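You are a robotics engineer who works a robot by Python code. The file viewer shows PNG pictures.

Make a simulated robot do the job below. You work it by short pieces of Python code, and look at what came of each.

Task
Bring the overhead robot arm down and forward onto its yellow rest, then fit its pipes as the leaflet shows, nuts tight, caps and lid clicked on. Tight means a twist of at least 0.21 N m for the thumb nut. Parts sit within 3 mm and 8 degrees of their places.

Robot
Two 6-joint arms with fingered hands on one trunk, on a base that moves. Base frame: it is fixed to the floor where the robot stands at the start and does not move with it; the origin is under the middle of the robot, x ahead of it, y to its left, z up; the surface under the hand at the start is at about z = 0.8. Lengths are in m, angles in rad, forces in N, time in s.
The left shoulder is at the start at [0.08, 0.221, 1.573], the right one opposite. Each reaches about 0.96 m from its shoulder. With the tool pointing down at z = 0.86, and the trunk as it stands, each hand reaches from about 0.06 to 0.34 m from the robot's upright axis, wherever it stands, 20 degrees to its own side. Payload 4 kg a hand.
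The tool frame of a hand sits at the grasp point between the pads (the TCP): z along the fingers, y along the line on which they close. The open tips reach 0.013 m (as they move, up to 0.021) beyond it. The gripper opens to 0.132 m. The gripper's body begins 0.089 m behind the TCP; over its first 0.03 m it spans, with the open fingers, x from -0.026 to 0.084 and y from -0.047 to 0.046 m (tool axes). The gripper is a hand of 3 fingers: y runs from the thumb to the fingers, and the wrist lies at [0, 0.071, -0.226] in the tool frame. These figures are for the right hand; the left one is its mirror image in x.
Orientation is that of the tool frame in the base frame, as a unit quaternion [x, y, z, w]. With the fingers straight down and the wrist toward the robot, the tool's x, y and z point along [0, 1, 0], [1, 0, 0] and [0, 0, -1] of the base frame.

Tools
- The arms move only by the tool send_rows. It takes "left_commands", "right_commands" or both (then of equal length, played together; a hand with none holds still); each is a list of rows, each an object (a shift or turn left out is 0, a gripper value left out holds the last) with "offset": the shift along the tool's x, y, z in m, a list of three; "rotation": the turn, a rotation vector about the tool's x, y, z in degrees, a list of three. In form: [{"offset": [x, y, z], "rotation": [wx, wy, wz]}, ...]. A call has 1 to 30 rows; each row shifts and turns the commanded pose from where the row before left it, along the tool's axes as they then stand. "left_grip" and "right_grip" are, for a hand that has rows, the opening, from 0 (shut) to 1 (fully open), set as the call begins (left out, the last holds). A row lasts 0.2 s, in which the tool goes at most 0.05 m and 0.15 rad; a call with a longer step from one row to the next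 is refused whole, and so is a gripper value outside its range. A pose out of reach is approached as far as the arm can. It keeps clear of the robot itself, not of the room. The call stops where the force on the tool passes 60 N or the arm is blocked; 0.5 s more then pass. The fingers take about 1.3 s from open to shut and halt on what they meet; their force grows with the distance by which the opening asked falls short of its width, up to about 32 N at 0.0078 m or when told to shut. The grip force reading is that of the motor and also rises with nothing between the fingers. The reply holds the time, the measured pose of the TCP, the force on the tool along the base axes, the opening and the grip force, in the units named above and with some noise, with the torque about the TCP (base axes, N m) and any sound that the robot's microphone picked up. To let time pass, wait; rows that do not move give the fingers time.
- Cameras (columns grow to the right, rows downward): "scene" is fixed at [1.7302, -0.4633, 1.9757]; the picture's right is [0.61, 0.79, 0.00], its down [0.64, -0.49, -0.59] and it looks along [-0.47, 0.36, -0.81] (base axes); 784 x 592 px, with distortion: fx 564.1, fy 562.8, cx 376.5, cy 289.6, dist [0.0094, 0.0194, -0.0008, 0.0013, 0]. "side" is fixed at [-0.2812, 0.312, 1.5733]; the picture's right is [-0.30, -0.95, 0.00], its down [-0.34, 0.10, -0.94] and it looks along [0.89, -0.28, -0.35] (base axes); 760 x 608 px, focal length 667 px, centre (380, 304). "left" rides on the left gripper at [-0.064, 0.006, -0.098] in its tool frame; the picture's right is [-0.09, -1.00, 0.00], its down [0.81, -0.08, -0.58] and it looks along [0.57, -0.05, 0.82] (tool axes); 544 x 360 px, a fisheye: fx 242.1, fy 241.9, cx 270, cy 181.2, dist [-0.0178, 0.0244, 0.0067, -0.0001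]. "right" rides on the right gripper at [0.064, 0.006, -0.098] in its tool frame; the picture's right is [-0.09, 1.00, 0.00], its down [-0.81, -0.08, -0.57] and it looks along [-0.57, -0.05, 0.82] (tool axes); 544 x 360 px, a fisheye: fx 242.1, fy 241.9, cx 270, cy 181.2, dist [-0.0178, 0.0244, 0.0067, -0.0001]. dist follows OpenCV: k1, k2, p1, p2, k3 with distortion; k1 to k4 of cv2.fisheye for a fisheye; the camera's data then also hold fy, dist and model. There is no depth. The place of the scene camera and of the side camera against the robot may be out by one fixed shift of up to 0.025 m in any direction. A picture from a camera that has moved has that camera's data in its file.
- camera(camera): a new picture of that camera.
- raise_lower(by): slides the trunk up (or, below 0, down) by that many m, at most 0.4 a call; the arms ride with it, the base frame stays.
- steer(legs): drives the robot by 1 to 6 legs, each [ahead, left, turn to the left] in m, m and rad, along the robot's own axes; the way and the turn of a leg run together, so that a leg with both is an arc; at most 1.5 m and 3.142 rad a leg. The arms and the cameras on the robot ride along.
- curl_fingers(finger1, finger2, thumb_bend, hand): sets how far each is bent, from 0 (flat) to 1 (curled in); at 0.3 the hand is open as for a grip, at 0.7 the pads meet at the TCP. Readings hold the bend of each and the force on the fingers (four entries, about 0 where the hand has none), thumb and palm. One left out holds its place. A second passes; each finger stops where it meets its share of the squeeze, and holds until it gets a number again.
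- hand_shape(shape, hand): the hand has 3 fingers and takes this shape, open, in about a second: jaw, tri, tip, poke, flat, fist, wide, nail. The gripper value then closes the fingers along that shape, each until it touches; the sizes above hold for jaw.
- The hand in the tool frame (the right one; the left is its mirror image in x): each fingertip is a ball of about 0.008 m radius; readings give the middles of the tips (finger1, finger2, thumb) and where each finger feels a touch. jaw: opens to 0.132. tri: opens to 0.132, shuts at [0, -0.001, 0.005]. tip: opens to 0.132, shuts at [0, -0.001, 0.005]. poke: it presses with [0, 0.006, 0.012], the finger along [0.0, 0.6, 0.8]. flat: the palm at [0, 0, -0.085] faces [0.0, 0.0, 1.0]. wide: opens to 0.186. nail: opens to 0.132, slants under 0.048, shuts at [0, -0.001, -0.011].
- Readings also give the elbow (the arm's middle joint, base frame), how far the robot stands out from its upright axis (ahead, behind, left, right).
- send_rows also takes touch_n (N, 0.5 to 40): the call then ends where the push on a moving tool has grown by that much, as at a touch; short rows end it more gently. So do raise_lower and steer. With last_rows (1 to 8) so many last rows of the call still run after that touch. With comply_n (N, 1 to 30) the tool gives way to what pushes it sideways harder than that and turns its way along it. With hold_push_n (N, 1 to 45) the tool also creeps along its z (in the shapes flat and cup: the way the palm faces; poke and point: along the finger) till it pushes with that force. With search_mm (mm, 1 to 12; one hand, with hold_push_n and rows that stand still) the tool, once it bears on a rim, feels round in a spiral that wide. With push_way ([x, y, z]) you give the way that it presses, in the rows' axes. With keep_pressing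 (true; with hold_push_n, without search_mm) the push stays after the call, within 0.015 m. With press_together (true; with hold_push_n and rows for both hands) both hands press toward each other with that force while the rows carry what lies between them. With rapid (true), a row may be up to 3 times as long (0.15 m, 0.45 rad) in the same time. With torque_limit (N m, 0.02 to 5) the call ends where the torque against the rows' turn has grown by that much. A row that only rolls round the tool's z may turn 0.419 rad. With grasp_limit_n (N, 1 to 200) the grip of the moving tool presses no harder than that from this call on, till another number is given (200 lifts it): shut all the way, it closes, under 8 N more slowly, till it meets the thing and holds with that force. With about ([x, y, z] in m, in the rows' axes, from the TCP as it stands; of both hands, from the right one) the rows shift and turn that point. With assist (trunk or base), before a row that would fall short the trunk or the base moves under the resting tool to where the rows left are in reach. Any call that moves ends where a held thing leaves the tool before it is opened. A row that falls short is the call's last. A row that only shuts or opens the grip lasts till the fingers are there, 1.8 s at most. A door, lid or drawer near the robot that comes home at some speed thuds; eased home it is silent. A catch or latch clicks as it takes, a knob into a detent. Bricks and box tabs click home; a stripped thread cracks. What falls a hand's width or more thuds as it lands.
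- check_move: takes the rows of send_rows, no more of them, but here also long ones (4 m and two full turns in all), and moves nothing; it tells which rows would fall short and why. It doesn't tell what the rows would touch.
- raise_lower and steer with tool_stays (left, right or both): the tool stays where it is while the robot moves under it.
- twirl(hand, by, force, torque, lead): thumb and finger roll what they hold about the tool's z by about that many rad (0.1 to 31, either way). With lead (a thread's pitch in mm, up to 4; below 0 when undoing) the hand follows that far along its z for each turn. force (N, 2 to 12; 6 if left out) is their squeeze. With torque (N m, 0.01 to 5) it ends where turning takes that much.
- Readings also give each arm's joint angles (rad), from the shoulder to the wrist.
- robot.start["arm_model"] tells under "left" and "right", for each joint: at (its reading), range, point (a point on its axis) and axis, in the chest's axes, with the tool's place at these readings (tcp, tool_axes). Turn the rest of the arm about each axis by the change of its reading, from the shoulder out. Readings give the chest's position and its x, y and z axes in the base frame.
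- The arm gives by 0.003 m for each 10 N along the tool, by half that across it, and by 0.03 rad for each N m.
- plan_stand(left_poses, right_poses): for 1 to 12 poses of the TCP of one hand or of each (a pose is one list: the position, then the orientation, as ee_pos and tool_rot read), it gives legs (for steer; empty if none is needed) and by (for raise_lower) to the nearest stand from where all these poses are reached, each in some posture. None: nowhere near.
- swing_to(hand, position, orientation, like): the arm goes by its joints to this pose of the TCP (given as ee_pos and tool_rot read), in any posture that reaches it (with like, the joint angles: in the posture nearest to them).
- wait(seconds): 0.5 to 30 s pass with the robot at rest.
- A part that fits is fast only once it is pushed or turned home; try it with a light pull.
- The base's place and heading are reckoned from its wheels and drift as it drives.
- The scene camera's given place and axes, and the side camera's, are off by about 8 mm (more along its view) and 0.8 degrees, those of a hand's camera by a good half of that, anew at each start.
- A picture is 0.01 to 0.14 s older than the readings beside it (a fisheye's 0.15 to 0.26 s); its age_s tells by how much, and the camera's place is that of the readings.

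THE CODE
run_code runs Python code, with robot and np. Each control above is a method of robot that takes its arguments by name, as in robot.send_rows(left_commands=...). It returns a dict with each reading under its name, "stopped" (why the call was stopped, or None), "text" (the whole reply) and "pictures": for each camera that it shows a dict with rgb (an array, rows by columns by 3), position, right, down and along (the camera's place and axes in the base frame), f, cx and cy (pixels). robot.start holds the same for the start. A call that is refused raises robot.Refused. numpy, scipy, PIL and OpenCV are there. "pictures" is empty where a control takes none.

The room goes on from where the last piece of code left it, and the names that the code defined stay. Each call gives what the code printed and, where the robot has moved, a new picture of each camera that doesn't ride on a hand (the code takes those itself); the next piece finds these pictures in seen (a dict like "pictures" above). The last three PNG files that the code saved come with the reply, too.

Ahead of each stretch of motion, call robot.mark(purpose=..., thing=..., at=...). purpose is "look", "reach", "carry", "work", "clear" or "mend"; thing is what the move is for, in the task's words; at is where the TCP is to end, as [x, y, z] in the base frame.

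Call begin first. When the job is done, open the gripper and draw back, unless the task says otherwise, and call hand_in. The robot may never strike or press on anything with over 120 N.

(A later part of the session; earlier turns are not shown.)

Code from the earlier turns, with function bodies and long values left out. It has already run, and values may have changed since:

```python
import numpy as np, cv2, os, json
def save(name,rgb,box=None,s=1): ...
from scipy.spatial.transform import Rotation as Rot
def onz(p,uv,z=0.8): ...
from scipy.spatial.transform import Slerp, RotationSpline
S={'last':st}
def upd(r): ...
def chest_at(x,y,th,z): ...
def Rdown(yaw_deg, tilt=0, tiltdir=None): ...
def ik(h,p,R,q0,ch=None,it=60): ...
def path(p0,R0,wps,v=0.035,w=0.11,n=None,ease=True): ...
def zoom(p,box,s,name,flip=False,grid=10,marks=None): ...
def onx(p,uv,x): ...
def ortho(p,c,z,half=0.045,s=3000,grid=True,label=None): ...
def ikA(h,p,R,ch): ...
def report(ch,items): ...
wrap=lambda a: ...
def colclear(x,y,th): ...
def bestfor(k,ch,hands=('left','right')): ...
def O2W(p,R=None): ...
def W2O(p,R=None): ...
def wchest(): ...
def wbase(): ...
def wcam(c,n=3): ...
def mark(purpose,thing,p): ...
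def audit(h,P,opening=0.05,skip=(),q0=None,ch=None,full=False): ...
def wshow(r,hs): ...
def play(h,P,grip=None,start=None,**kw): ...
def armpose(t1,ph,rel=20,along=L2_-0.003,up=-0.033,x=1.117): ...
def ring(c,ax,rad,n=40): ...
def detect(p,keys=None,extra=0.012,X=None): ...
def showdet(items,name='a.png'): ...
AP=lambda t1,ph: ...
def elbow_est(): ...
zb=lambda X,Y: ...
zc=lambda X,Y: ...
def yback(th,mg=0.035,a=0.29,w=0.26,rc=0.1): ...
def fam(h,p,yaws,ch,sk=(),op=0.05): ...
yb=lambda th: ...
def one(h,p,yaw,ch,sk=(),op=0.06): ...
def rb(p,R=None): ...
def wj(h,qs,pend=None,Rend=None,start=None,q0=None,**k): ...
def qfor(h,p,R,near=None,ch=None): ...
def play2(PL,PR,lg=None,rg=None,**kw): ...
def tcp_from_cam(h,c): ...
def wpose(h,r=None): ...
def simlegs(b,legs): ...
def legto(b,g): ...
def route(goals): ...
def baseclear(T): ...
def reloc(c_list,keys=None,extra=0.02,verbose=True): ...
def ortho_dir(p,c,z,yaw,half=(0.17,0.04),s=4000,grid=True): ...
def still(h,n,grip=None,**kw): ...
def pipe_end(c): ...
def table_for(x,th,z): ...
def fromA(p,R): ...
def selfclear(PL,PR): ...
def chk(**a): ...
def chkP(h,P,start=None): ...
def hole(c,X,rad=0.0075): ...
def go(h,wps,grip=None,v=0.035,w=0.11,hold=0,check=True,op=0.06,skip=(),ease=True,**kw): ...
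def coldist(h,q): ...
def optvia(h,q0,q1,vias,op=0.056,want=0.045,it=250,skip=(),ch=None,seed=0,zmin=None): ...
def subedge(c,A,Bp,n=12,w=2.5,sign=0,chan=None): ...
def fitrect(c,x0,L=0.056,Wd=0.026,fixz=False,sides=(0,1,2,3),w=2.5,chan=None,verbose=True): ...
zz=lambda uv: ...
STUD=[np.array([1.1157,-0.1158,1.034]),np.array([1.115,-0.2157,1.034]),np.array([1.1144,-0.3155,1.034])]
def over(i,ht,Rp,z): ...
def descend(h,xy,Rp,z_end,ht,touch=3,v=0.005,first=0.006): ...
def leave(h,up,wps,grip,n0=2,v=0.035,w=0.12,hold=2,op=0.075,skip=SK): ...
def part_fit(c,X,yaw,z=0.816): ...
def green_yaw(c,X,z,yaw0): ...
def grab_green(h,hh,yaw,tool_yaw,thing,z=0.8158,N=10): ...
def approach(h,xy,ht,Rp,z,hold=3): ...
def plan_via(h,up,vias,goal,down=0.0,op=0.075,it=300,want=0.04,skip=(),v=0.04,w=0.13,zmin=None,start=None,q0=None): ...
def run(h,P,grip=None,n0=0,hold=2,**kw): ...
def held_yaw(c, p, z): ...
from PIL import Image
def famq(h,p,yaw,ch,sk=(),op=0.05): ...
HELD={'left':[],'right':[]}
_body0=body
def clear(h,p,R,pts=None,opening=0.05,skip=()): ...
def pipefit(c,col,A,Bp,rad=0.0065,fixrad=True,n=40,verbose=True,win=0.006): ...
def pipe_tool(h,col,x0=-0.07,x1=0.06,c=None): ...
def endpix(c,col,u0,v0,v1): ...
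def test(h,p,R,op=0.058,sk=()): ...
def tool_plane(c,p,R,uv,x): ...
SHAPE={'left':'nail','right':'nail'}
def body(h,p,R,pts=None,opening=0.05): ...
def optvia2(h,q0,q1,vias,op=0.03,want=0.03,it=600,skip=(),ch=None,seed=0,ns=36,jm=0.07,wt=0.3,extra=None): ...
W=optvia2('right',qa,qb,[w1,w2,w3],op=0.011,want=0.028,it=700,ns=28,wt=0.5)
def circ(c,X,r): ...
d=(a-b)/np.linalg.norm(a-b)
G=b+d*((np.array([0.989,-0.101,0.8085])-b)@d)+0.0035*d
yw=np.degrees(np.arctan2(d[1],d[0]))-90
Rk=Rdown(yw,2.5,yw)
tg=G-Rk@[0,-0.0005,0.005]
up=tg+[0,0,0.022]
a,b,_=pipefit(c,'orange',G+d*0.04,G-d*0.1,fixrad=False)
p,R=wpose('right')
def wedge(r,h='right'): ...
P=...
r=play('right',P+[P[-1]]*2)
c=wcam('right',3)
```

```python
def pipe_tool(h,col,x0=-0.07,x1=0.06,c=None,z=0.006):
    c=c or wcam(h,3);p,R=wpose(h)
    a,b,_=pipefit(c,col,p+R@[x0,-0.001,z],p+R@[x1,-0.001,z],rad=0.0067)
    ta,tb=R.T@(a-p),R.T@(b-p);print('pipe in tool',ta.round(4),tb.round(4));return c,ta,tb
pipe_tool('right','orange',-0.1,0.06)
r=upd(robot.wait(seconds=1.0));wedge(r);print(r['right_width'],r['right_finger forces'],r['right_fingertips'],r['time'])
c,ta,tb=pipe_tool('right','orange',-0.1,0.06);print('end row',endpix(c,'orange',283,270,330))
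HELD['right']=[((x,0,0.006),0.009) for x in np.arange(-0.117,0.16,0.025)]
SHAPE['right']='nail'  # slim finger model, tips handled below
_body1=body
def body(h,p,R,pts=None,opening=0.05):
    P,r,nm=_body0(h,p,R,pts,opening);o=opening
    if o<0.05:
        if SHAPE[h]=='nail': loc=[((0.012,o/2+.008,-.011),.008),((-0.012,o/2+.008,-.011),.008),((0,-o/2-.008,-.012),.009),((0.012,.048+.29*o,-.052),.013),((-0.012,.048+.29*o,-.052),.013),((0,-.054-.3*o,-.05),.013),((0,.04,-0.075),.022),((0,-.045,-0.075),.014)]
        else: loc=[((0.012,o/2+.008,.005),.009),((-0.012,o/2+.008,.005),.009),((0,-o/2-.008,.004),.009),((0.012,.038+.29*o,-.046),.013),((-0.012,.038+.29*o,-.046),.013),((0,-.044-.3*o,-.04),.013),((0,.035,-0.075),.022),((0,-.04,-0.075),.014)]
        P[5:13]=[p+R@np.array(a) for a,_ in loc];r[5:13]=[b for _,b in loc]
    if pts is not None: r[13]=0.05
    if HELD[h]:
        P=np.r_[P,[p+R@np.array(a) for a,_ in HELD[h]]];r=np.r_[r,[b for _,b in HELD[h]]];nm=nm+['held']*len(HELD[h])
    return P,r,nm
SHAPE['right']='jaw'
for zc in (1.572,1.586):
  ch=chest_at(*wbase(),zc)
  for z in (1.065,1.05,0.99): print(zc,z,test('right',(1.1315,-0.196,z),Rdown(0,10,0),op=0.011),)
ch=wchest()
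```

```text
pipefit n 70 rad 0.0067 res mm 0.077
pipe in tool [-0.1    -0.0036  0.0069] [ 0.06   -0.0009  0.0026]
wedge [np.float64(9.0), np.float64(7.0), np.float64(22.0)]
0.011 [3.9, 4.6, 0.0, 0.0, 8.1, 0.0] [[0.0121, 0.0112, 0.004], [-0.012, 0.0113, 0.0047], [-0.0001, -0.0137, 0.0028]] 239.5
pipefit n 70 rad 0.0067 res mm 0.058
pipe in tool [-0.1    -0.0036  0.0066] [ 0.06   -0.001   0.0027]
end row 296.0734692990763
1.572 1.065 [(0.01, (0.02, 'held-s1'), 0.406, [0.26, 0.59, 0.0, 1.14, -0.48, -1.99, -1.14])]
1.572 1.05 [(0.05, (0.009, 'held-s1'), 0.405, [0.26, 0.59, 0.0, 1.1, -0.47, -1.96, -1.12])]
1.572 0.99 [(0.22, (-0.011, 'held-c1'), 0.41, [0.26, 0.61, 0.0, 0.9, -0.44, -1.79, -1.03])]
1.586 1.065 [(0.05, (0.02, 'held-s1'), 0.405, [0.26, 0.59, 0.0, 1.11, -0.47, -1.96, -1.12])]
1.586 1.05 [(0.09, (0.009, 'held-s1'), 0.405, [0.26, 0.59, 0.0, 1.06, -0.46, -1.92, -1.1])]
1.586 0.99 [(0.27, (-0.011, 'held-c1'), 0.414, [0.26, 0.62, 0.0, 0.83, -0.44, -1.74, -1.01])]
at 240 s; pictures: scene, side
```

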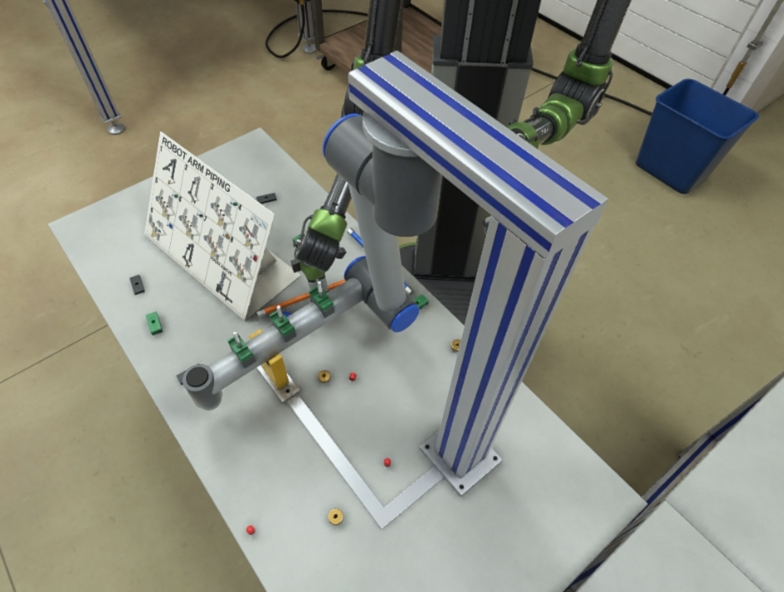

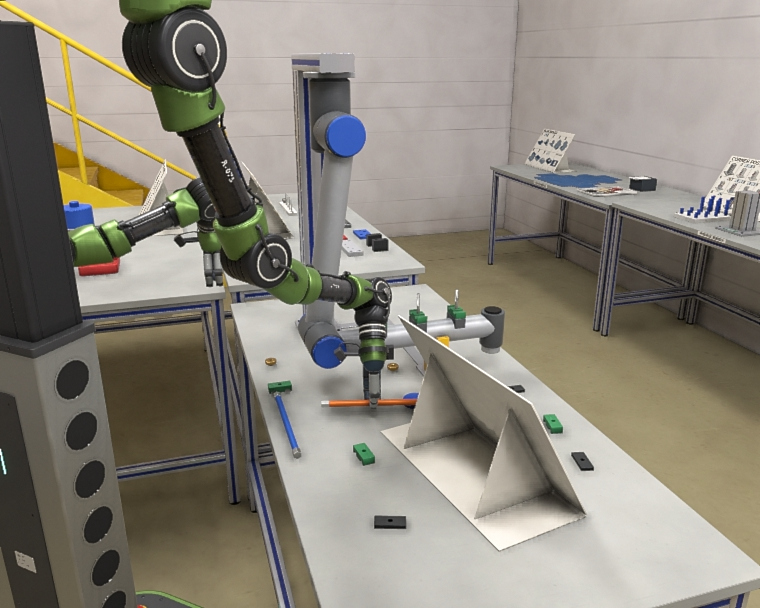

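```python
p,R=wpose('right');q0=np.array(S['last']['right_joint angles'])
Rq=Rdown(-1,10,0);gl=np.array([1.1335,-0.196,1.052]);qb=qfor('right',gl,Rq)
W0=[q0*0.5+W[0]*0.5,W[0],W[1],W[2]]
W0=[ik('right',np.array(a),Rr,q0,ch)[0] for a,Rr in (((1.0,-0.068,0.90),Rdown(-8,4,-30)),((1.012,-0.085,0.965),Rdown(-4,10,-40)),((1.055,-0.175,1.06),Rdown(-2,17,-25)),((1.105,-0.197,1.072),Rdown(0,13,-20)))]
print(np.round(W0,2))
W2=optvia2('right',q0,qb,W0,op=0.011,want=0.024,it=900,ns=30,wt=0.6,jm=0.06,skip=('heldtable',))
Pout=wj('right',list(W2)+[qb],gl,Rq,v=0.016,w=0.05)
audit('right',Pout,0.011,full=True,skip=('heldtable',))
print([ (int(np.degrees(np.arcsin(R[2,0]))),int(np.degrees(np.arcsin(R[2,1]))),int(np.degrees(np.arctan2(R[1,1],R[0,1])))) for _,R in Pout]);print(chkP('right',Pout))
```

```text
[[ 0.3   0.14  0.    1.31 -0.51 -1.83 -0.92]
 [ 0.3   0.1   0.    1.56 -0.53 -1.89 -1.04]
 [ 0.37  0.34  0.    1.53 -0.46 -1.95 -1.18]
 [ 0.29  0.51  0.    1.3  -0.49 -1.97 -1.16]]
cost 1.276 minclear 0.02
0 [ 0.997 -0.065  0.836] [ 0.3   0.25  0.    0.96 -0.48 -1.69 -0.78] 0.0001 (0.015, 'cam-elbow')
1 [ 0.993 -0.064  0.848] [ 0.31  0.24  0.    1.01 -0.5  -1.74 -0.85] 0.0 (0.022, 'cam-elbow')
2 [ 0.989 -0.062  0.863] [ 0.31  0.22  0.    1.08 -0.53 -1.78 -0.91] 0.0 (0.032, 'cam-elbow')
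3 [ 0.988 -0.062  0.878] [ 0.31  0.19  0.    1.17 -0.54 -1.82 -0.96] 0.0 (0.034, 'held-leaf')
4 [ 0.989 -0.066  0.891] [ 0.31  0.17  0.    1.25 -0.54 -1.83 -0.97] 0.0 (0.029, 'held-leaf')
5 [ 0.992 -0.069  0.899] [ 0.32  0.15  0.    1.3  -0.53 -1.83 -0.95] 0.0 (0.028, 'held-leaf')
6 [ 0.994 -0.072  0.905] [ 0.32  0.13  0.    1.35 -0.51 -1.83 -0.94] 0.0 (0.027, 'held-leaf')
7 [ 0.996 -0.075  0.909] [ 0.32  0.15  0.    1.33 -0.52 -1.84 -0.99] 0.0 (0.029, 'hand-leaf')
8 [ 0.998 -0.08   0.914] [ 0.32  0.18  0.    1.3  -0.53 -1.85 -1.04] 0.0 (0.027, 'hand-leaf')
9 [ 1.002 -0.087  0.922] [ 0.33  0.21  0.    1.28 -0.54 -1.86 -1.1 ] 0.0 (0.027, 'hand-leaf')
10 [ 1.006 -0.096  0.932] [ 0.33  0.25  0.    1.26 -0.56 -1.87 -1.15] 0.0 (0.022, 'fing-c1')
11 [ 1.01  -0.106  0.944] [ 0.33  0.28  0.    1.25 -0.57 -1.88 -1.2 ] 0.0 (0.02, 'fing-c1')
12 [ 1.014 -0.116  0.955] [ 0.33  0.3   0.    1.25 -0.58 -1.89 -1.23] 0.0 (0.024, 'fing-c1')
13 [ 1.019 -0.125  0.966] [ 0.32  0.32  0.    1.25 -0.6  -1.89 -1.26] 0.0 (0.028, 'fing-leaf')
14 [ 1.024 -0.134  0.978] [ 0.32  0.34  0.    1.26 -0.62 -1.9  -1.29] 0.0 (0.034, 'fing-c1')
15 [ 1.03  -0.143  0.989] [ 0.31  0.37  0.    1.26 -0.63 -1.9  -1.31] 0.0 (0.031, 'fing-s1')
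16 [ 1.035 -0.151  1.001] [ 0.3   0.39  0.    1.26 -0.65 -1.9  -1.34] 0.0 (0.029, 'held-c2')
17 [ 1.041 -0.159  1.013] [ 0.29  0.41  0.    1.26 -0.67 -1.91 -1.36] 0.0 (0.031, 'held-c2')
18 [ 1.047 -0.167  1.025] [ 0.29  0.43  0.    1.26 -0.69 -1.91 -1.38] 0.0 (0.037, 'held-c2')
19 [ 1.053 -0.174  1.038] [ 0.28  0.45  0.    1.27 -0.7  -1.91 -1.41] 0.0 (0.034, 'held-s3')
20 [ 1.059 -0.181  1.05 ] [ 0.27  0.47  0.    1.27 -0.72 -1.92 -1.43] 0.0 (0.026, 'held-s3')
21 [ 1.065 -0.188  1.062] [ 0.26  0.49  0.    1.27 -0.73 -1.92 -1.44] 0.0 (0.024, 'held-s3')
22 [ 1.071 -0.195  1.075] [ 0.26  0.51  0.    1.27 -0.74 -1.92 -1.45] 0.0 (0.031, 'held-s3')
23 [ 1.078 -0.203  1.086] [ 0.26  0.53  0.    1.26 -0.74 -1.93 -1.45] 0.0 (0.037, 'fore-upper')
24 [ 1.09  -0.21   1.093] [ 0.25  0.57  0.    1.24 -0.71 -1.94 -1.41] 0.0 (0.035, 'fore-upper')
25 [ 1.101 -0.212  1.092] [ 0.25  0.59  0.    1.2  -0.67 -1.94 -1.36] 0.0 (0.034, 'fore-upper')
26 [ 1.109 -0.211  1.086] [ 0.25  0.6   0.    1.17 -0.63 -1.95 -1.31] 0.0 (0.034, 'fore-upper')
27 [ 1.116 -0.209  1.078] [ 0.25  0.61  0.    1.14 -0.59 -1.95 -1.25] 0.0 (0.027, 'held-s1')
28 [ 1.123 -0.205  1.07 ] [ 0.25  0.61  0.    1.11 -0.54 -1.95 -1.2 ] 0.0 (0.018, 'held-s1')
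29 [ 1.128 -0.201  1.061] [ 0.25  0.62  0.    1.08 -0.5  -1.95 -1.14] 0.0 (0.013, 'held-s1')
30 [ 1.132 -0.198  1.055] [ 0.25  0.62  0.    1.07 -0.47 -1.95 -1.1 ] 0.0 (0.013, 'held-s3')
31 [ 1.134 -0.196  1.052] [ 0.25  0.62  0.    1.06 -0.46 -1.95 -1.09] 0.0001 (0.01, 'held-s3')
right rows 32 ikerr 0.0001 jointmargin 0.05 max dq 0.08 clear (0.01, 'held-s3', 31) qend [ 0.25  0.62  0.    1.06 -0.46 -1.95 -1.09]
[(0, 1, -11), (1, 0, -9), (2, 0, -7), (2, 0, -6), (0, 1, -6), (0, 3, -7), (-2, 4, -8), (0, 4, -6), (1, 3, -4), (2, 2, -2), (3, 2, 0), (4, 2, 1), (4, 2, 2), (4, 2, 4), (3, 1, 5), (3, 1, 7), (2, 0, 8), (1, 0, 9), (1, 0, 11), (0, 0, 12), (0, -1, 13), (0, -1, 14), (-1, -1, 14), (-2, 0, 14), (-3, 0, 12), (-3, 2, 10), (-2, 4, 8), (-2, 5, 6), (-1, 7, 4), (0, 8, 1), (0, 9, 0), (0, 9, -1)]
True
at 240 s; pictures: scene, side
```

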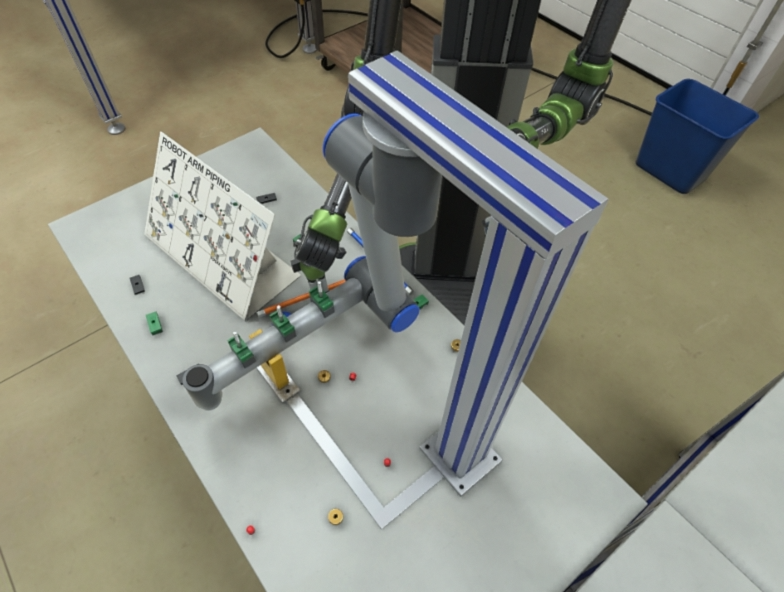

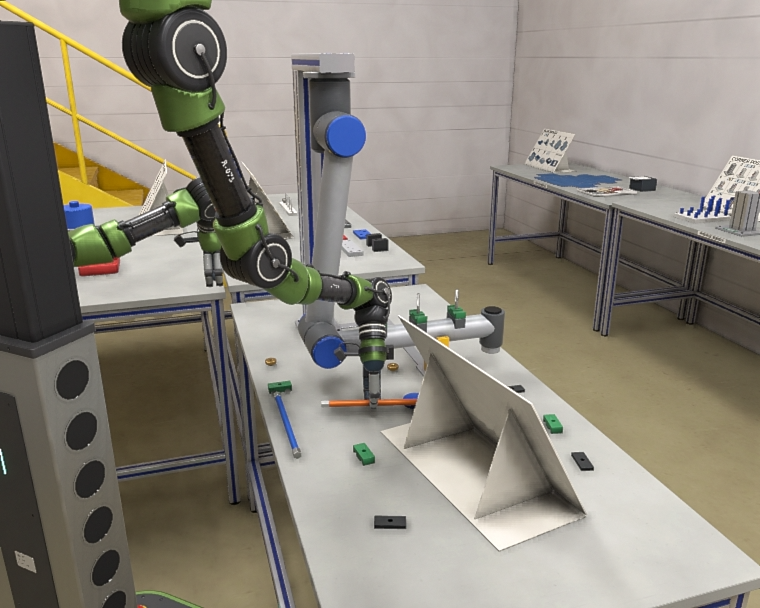

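```python
def smooth(p0,R0,P,k=2):
    A=np.array([np.r_[p,Rot.from_matrix(R@R0.T).as_rotvec()] for p,R in [(p0,R0)]+list(P)])
    for _ in range(k): A[1:-1]=0.25*A[:-2]+0.5*A[1:-1]+0.25*A[2:]
    return [(a[:3],Rot.from_rotvec(a[3:]).as_matrix()@R0) for a in A[1:]]
p,R=wpose('right');Ps=smooth(p,R,Pout,4)
PA=path(p,R,Ps[:18],v=0.017,w=0.05);PB=path(*Ps[17],Ps[18:],v=0.016,w=0.05)
qa=audit('right',PA,0.011,skip=('heldtable',));audit('right',PB[:-3],0.011,q0=qa);print(chkP('right',PA+PB))
r=play('right',PA);wedge(r)
c,ta,tb=pipe_tool('right','orange',-0.1,0.06);print('end row',endpix(c,'orange',283,270,330));save('r0.png',c['rgb'],s=2)
```

```text
right rows 16 ikerr 0.0001 jointmargin 0.1 max dq 0.09 clear (0.015, 'cam-elbow', 0) qend [ 0.29  0.41  0.    1.26 -0.67 -1.91 -1.36]
right rows 11 ikerr 0.0001 jointmargin 0.05 max dq 0.05 clear (0.018, 'held-s1', 10) qend [ 0.25  0.61  0.    1.11 -0.54 -1.95 -1.2 ]
True
t 243.2 stopped: None base [ 0.9316  0.5124 -0.7354] chest z 1.5723
right p [ 1.0409 -0.1575  1.0149] z [ 0.     0.035 -0.999] yaw 9.4 F [-0.1, 0.1, -0.7] M [-0.01, -0.02, 0.01] w 0.011 g 10.1 ff [3.9, 4.5, 0.1, 0.1, 8.2, 0.0] q [0.3, 0.391, 0.0, 1.295, -0.67, -1.918, -1.372]
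   right_touch : [[0.0116, 0.0048, 0.0051], [-0.011, 0.0051, 0.0056], [0.0005, -0.0076, 0.0042]]
wedge [np.float64(10.0), np.float64(8.0), np.float64(13.0)]
pipefit n 63 rad 0.0067 res mm 0.036
pipe in tool [-0.1    -0.0038  0.0115] [ 0.06   -0.0011  0.0036]
end row 296.1881909602582
at 243 s; pictures: scene, side, r0.png
```

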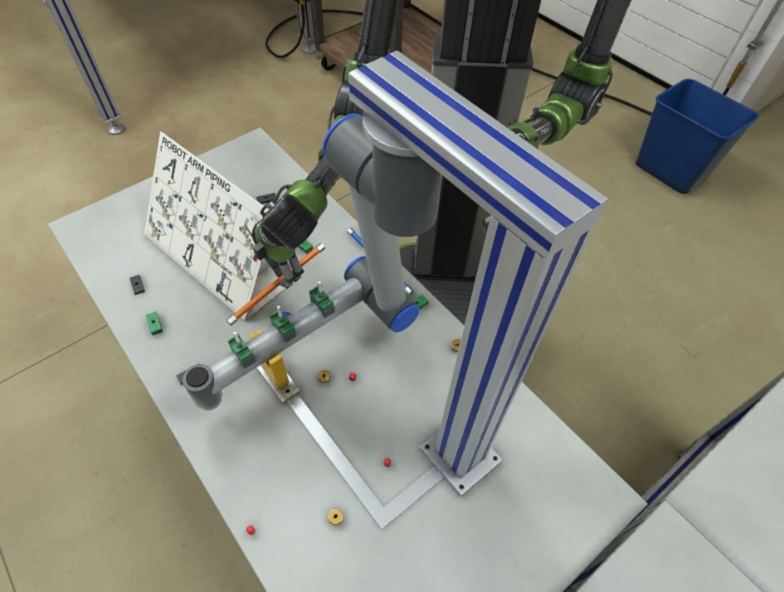

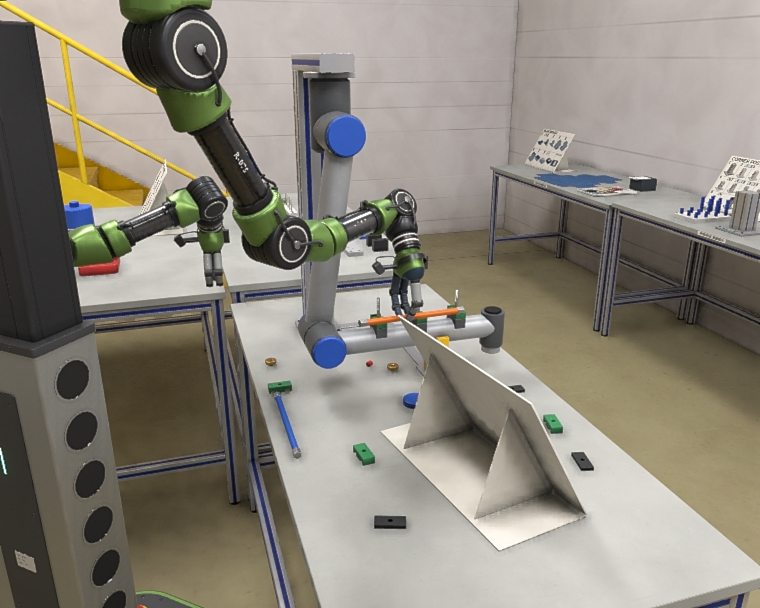

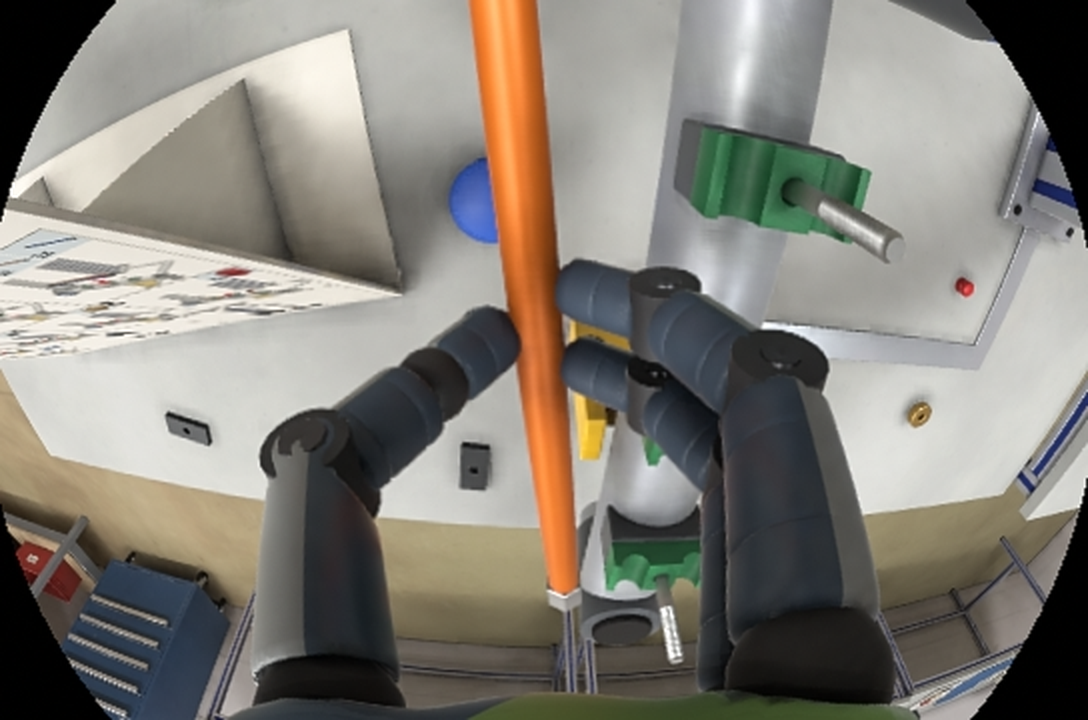

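```python
r=play('right',PB+[PB[-1]]*1);wedge(r)
c,ta,tb=pipe_tool('right','orange',-0.1,0.06);print('end row',endpix(c,'orange',283,270,330));save('r0.png',c['rgb'],s=2)
cd=wcam('side',6);cs=wcam('scene',6)
zoom(cd,(350,270,490,340),8,'d.png')
Image.fromarray(np.hstack([ortho(c,(1.12,-0.22),z,(0.045,0.13),4000) for z in (0.983,1.034)])).save('o.png')
```

```text
t 246.3 stopped: None base [ 0.9316  0.5124 -0.7354] chest z 1.5723
right p [ 1.132  -0.1975  1.051 ] z [ 0.176 -0.003 -0.984] yaw -0.7 F [-0.3, 0.4, -0.7] M [0.02, -0.01, 0.02] w 0.0097 g 10.1 ff [4.1, 4.2, 0.0, 0.0, 7.8, 0.0] q [0.26, 0.595, 0.0, 1.098, -0.466, -1.958, -1.101]
   right_touch : [[0.0126, 0.0053, 0.0043], [-0.0111, 0.0056, 0.0061], [0.0004, -0.0079, 0.0055]]
wedge [np.float64(3.0), np.float64(0.0), np.float64(18.0)]
pipefit n 64 rad 0.0067 res mm 0.129
pipe in tool [-0.1    -0.0038  0.0086] [ 0.06   -0.0013  0.0027]
end row 291.0828732560991
at 246 s; pictures: scene, side, r0.png, d.png, o.png
```

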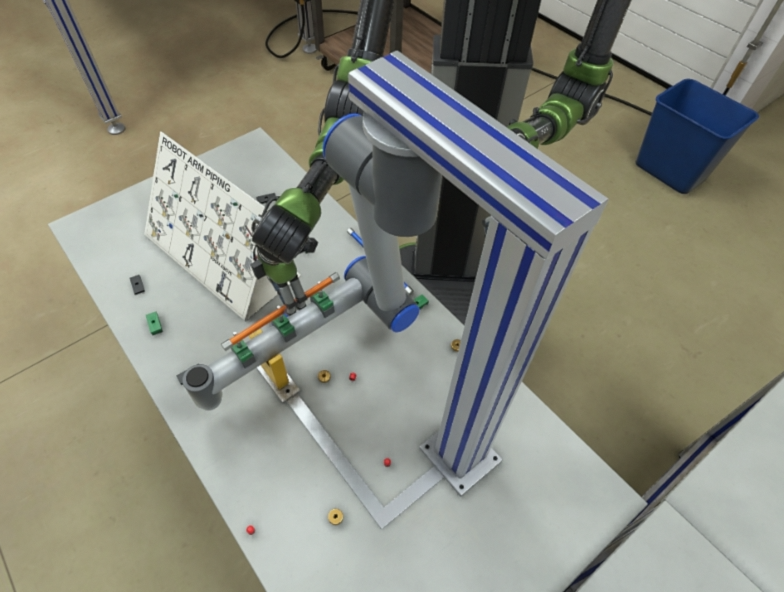

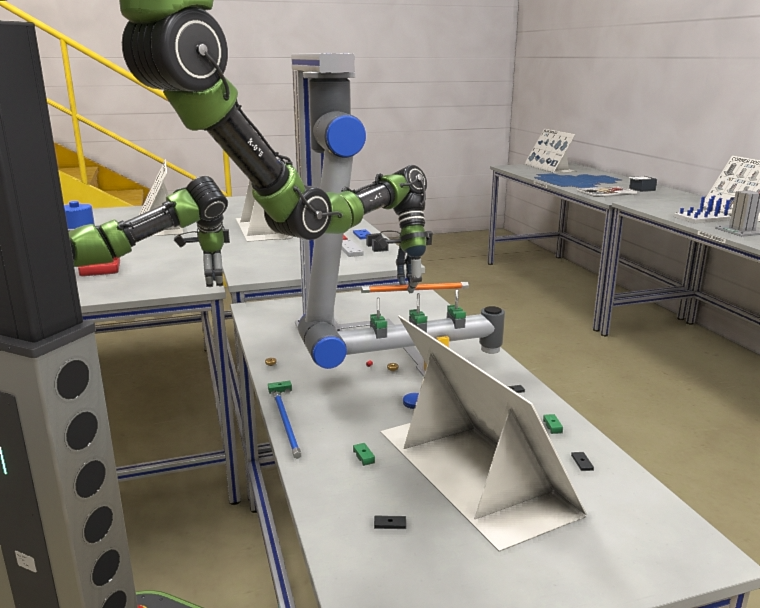

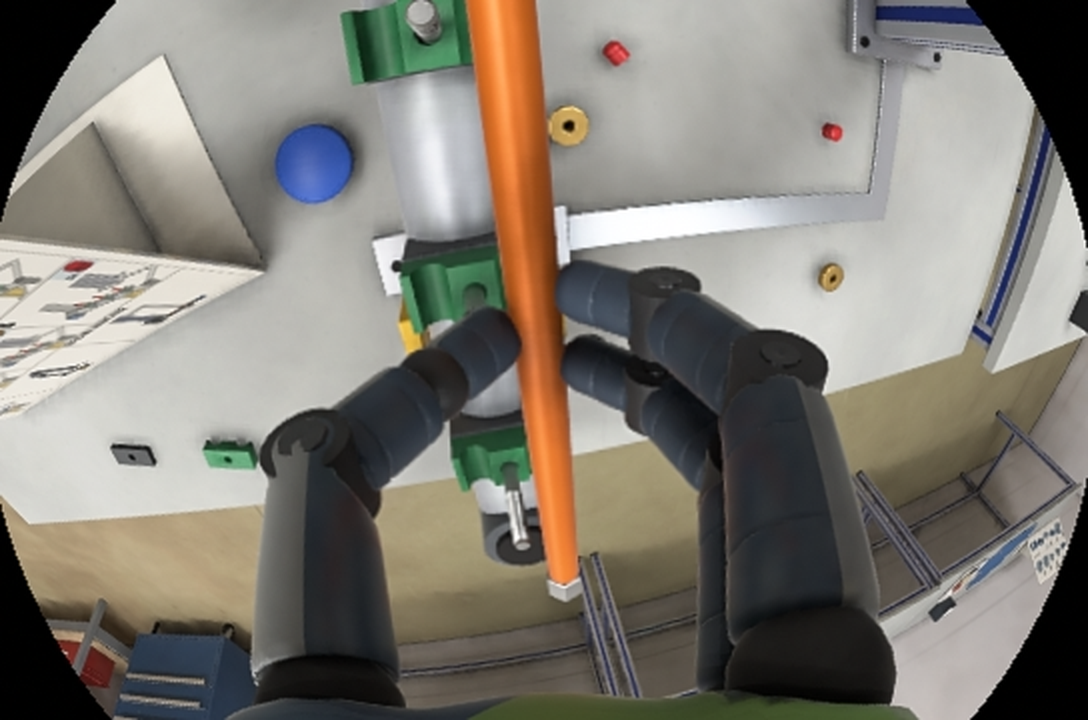

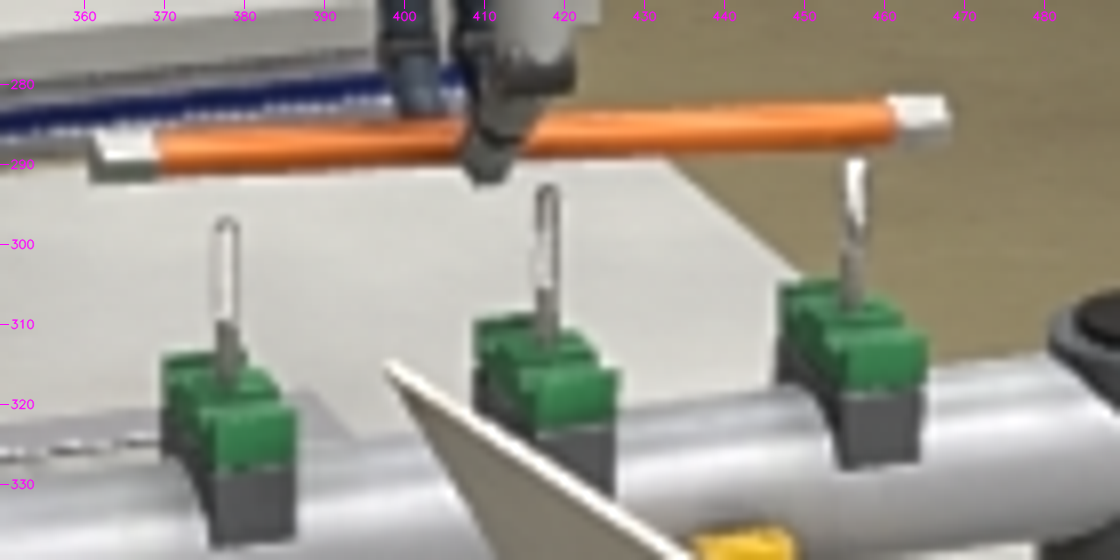

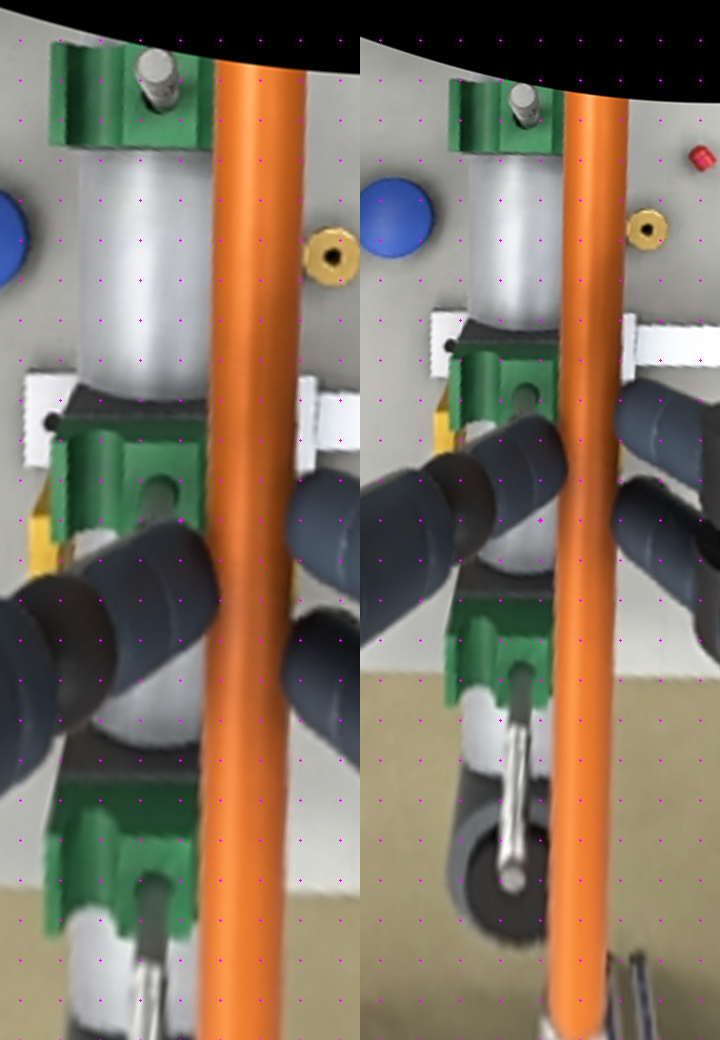

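```python
p,R=wpose('right')
A=p+R@ta;Bq=p+R@tb;print('hand cam line',A,Bq)
# side camera: stud tops and pipe ends
for i,uv in enumerate([(377.7,296.6),(417.7,292.6),(456.4,289.0)]): print('stud',i,onx(cd,uv,1.115),STUD[i])
e1=onx(cd,(369.3,288.3),1.1315-0.004);e2=onx(cd,(461.3,284.4),1.129-0.004);print('ends',e1,e2,(e1+e2)/2,np.linalg.norm(e1-e2))
print('hex',onx(cd,(360.7,289),1.1315+0.004),onx(cd,(468.2,284.5),1.129-0.006))
# hand camera: studs
for nm,uv,z in (('s1 top',(423/2,14/2),1.034),('s2 hole',(476/2,293/2),0.983),('s3 top',(521/2,544/2),1.034),('s3 hole',(510/2,467/2),0.983)): print(nm,onz(c,uv,z))
a,b,_=pipefit(c,'orange',A,Bq,rad=0.0067)
u=283;v=endpix(c,'orange',283,270,330);print('end top point',onz(c,(u,v),e2[2]+0.0067))
print(r['right_fingertips'])
zoom(c,(170,0,310,60),7,'z.png')
```

```text
hand cam line [ 1.1285 -0.2975  1.042 ] [ 1.132  -0.1375  1.0481]
stud 0 [ 1.115  -0.1164  1.0357] [ 1.1157 -0.1158  1.034 ]
stud 1 [ 1.115  -0.2165  1.0349] [ 1.116  -0.2162  1.034 ]
stud 2 [ 1.115  -0.3169  1.0334] [ 1.1144 -0.3155  1.034 ]
ends [ 1.1275 -0.0997  1.0539] [ 1.125  -0.3341  1.0402] [ 1.1262 -0.2169  1.0471] 0.23479285762940683
hex [ 1.1355 -0.081   1.0515] [ 1.123  -0.3517  1.0388]
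s1 top [ 1.1163 -0.1147  1.034 ]
s2 hole [ 1.1158 -0.2137  0.983 ]
s3 top [ 1.1129 -0.3088  1.034 ]
s3 hole [ 1.1143 -0.3128  0.983 ]
pipefit n 64 rad 0.0067 res mm 0.117
end top point [ 1.1287 -0.3282  1.0469]
[[0.0121, 0.0112, 0.004], [-0.0112, 0.0106, 0.0061], [-0.0002, -0.0139, 0.0036]]
at 246 s; pictures: z.png
```

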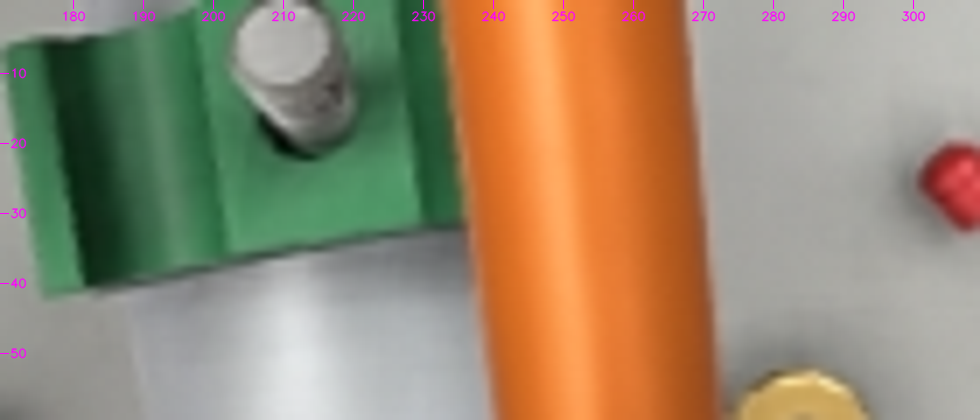

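```python
HELD['right']=[((x,0,0.006),0.009) for x in np.arange(-0.155,0.12,0.025)]
Rn=Rot.from_euler('xz',[-2.7,0.6],degrees=True).as_matrix()@R
t1=np.array([p[0]+0.001,p[1],1.003])
P=[(p+[0.0005,0,-0.004],Slerp([0,1],Rot.from_matrix([R,Rn]))(0.4).as_matrix())]+[(np.r_[t1[:2],z],Rn) for z in (1.038,1.025,1.013,1.006,1.003,1.003)]
assert chkP('right',P)
r=play('right',P);wedge(r);print(r['right_fingertips'])
c,ta,tb=pipe_tool('right','orange',-0.1,0.06);print('end row',endpix(c,'orange',283,270,330));save('r0.png',c['rgb'],s=2)
p,R=wpose('right');print('line',p+R@ta,p+R@tb)
cd=wcam('side',6);zoom(cd,(350,280,490,340),8,'d.png')
Image.fromarray(np.hstack([ortho(c,(1.12,-0.22),z,(0.045,0.13),4000) for z in (0.983,0.997)])).save('o.png')
```

```text
t 247.9 stopped: None base [ 0.9316  0.5124 -0.7354] chest z 1.5723
right p [ 1.1326 -0.1966  1.0034] z [ 0.18  -0.044 -0.983] yaw 0.3 F [1.1, 0.3, -0.2] M [0.02, 0.03, 0.02] w 0.0098 g 9.7 ff [4.0, 4.9, 0.0, 0.0, 8.7, 0.0] q [0.25, 0.571, 0.0, 1.0, -0.461, -1.815, -1.025]
   right_touch : [[0.0116, 0.0053, 0.0054], [-0.011, 0.0047, 0.0059], [0.0002, -0.0079, 0.006]]
wedge [np.float64(13.0), np.float64(5.0), np.float64(14.0)]
[[0.0121, 0.0112, 0.004], [-0.0124, 0.0109, 0.0054], [0.0005, -0.0152, 0.0042]]
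pipefit n 63 rad 0.0067 res mm 0.155
pipe in tool [-0.1    -0.004   0.0035] [ 0.06   -0.0012  0.0028]
end row 290.8454443772501
line [ 1.129  -0.2967  1.0037] [ 1.1321 -0.1368  0.9978]
at 248 s; pictures: scene, side, r0.png, d.png, o.png
```

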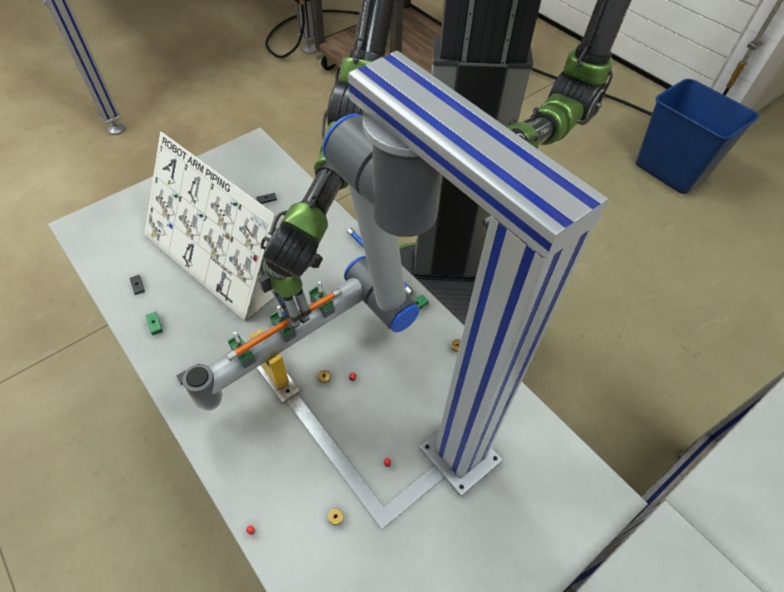

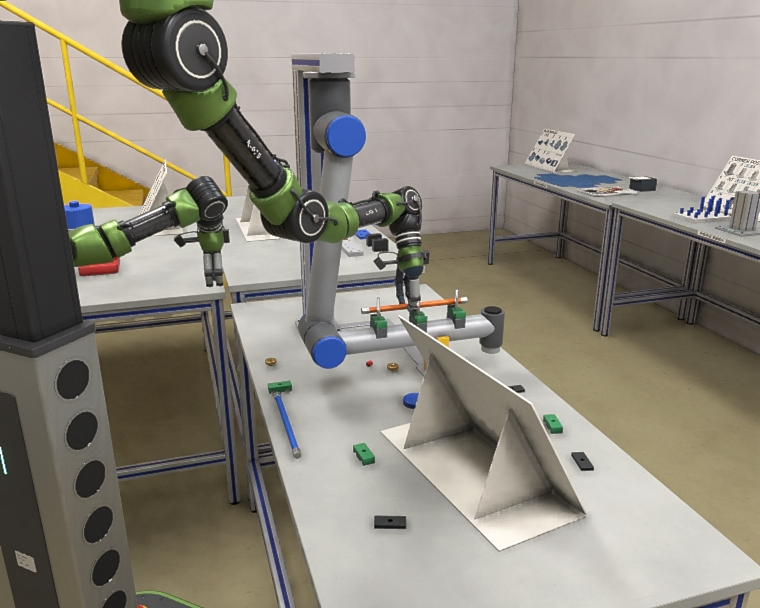

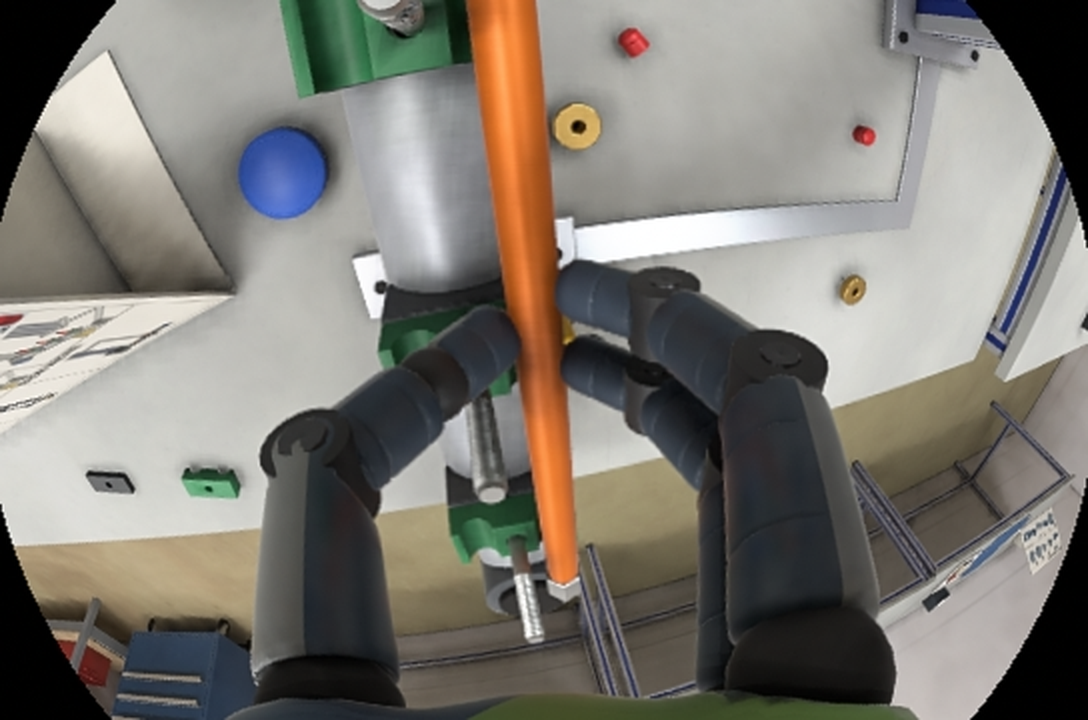

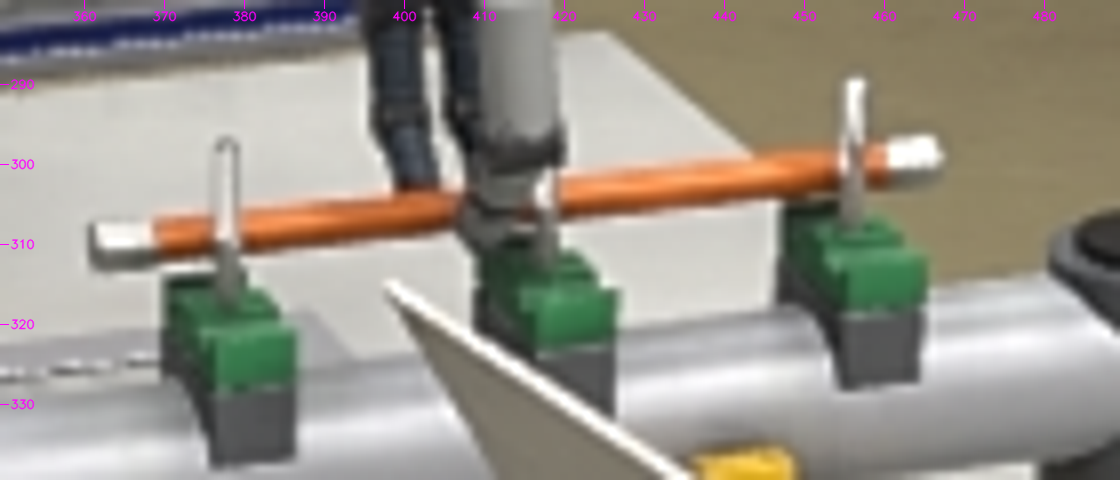

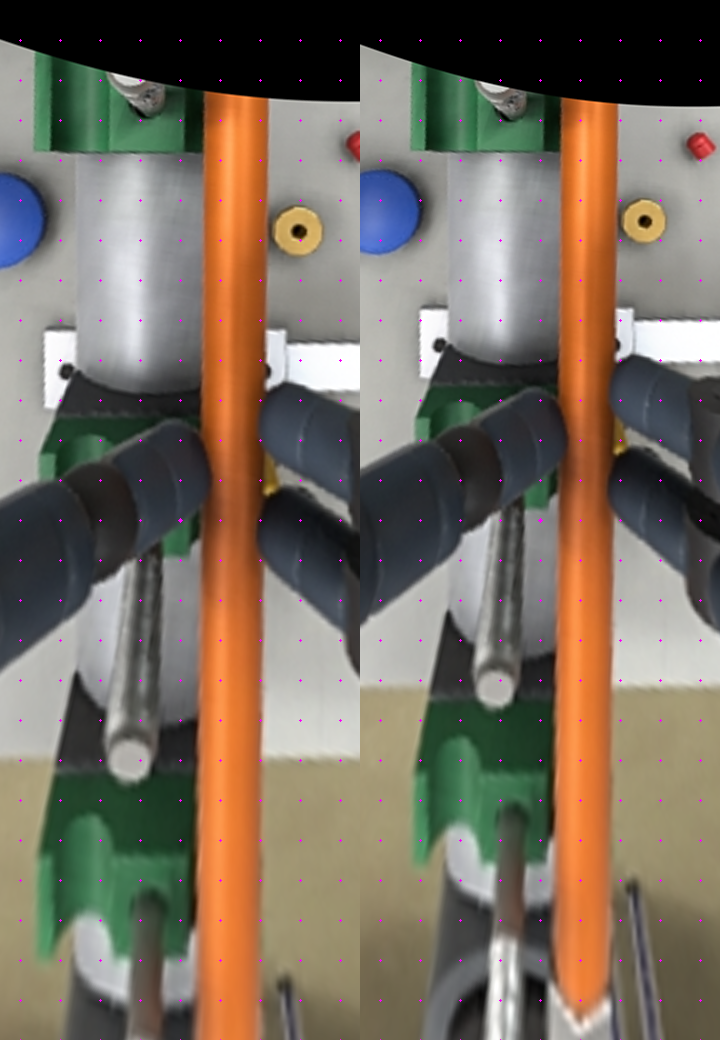

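```python
Rn=Rot.from_euler('xz',[0.5,0.4],degrees=True).as_matrix()@R
t1=p+[-0.0035,0,-0.004]
r=play('right',[(p+[-0.003,0,-0.001],Rn),(t1,Rn),(t1,Rn)]);wedge(r)
c,ta,tb=pipe_tool('right','orange',-0.1,0.06);print('end row',endpix(c,'orange',283,270,330))
p,R=wpose('right');print('line',p+R@ta,p+R@tb)
cd=wcam('side',6);zoom(cd,(350,280,490,340),8,'d.png')
Image.fromarray(np.hstack([ortho(c,(1.12,-0.22),z,(0.045,0.13),4000) for z in (0.983,0.993)])).save('o.png')
```

```text
t 248.6 stopped: None base [ 0.9316  0.5124 -0.7354] chest z 1.5723
right p [ 1.1305 -0.1982  0.9986] z [ 0.174 -0.036 -0.984] yaw 0.6 F [1.2, 0.5, 0.5] M [0.02, 0.01, 0.01] w 0.0098 g 9.9 ff [4.1, 5.0, 0.1, 0.0, 9.9, 0.0] q [0.255, 0.578, 0.0, 0.977, -0.466, -1.803, -1.035]
   right_touch : [[0.0122, 0.0054, 0.0054], [-0.0117, 0.0044, 0.0057], [-0.0007, -0.0091, 0.0065]]
wedge [np.float64(14.0), np.float64(3.0), np.float64(21.0)]
pipefit n 73 rad 0.0067 res mm 0.13
pipe in tool [-0.1    -0.0047  0.0064] [ 0.06   -0.001   0.0031]
end row 291.7695821081186
line [ 1.1274 -0.2984  0.9952] [ 1.1298 -0.1383  0.9931]
at 249 s; pictures: scene, side, d.png, o.png
```

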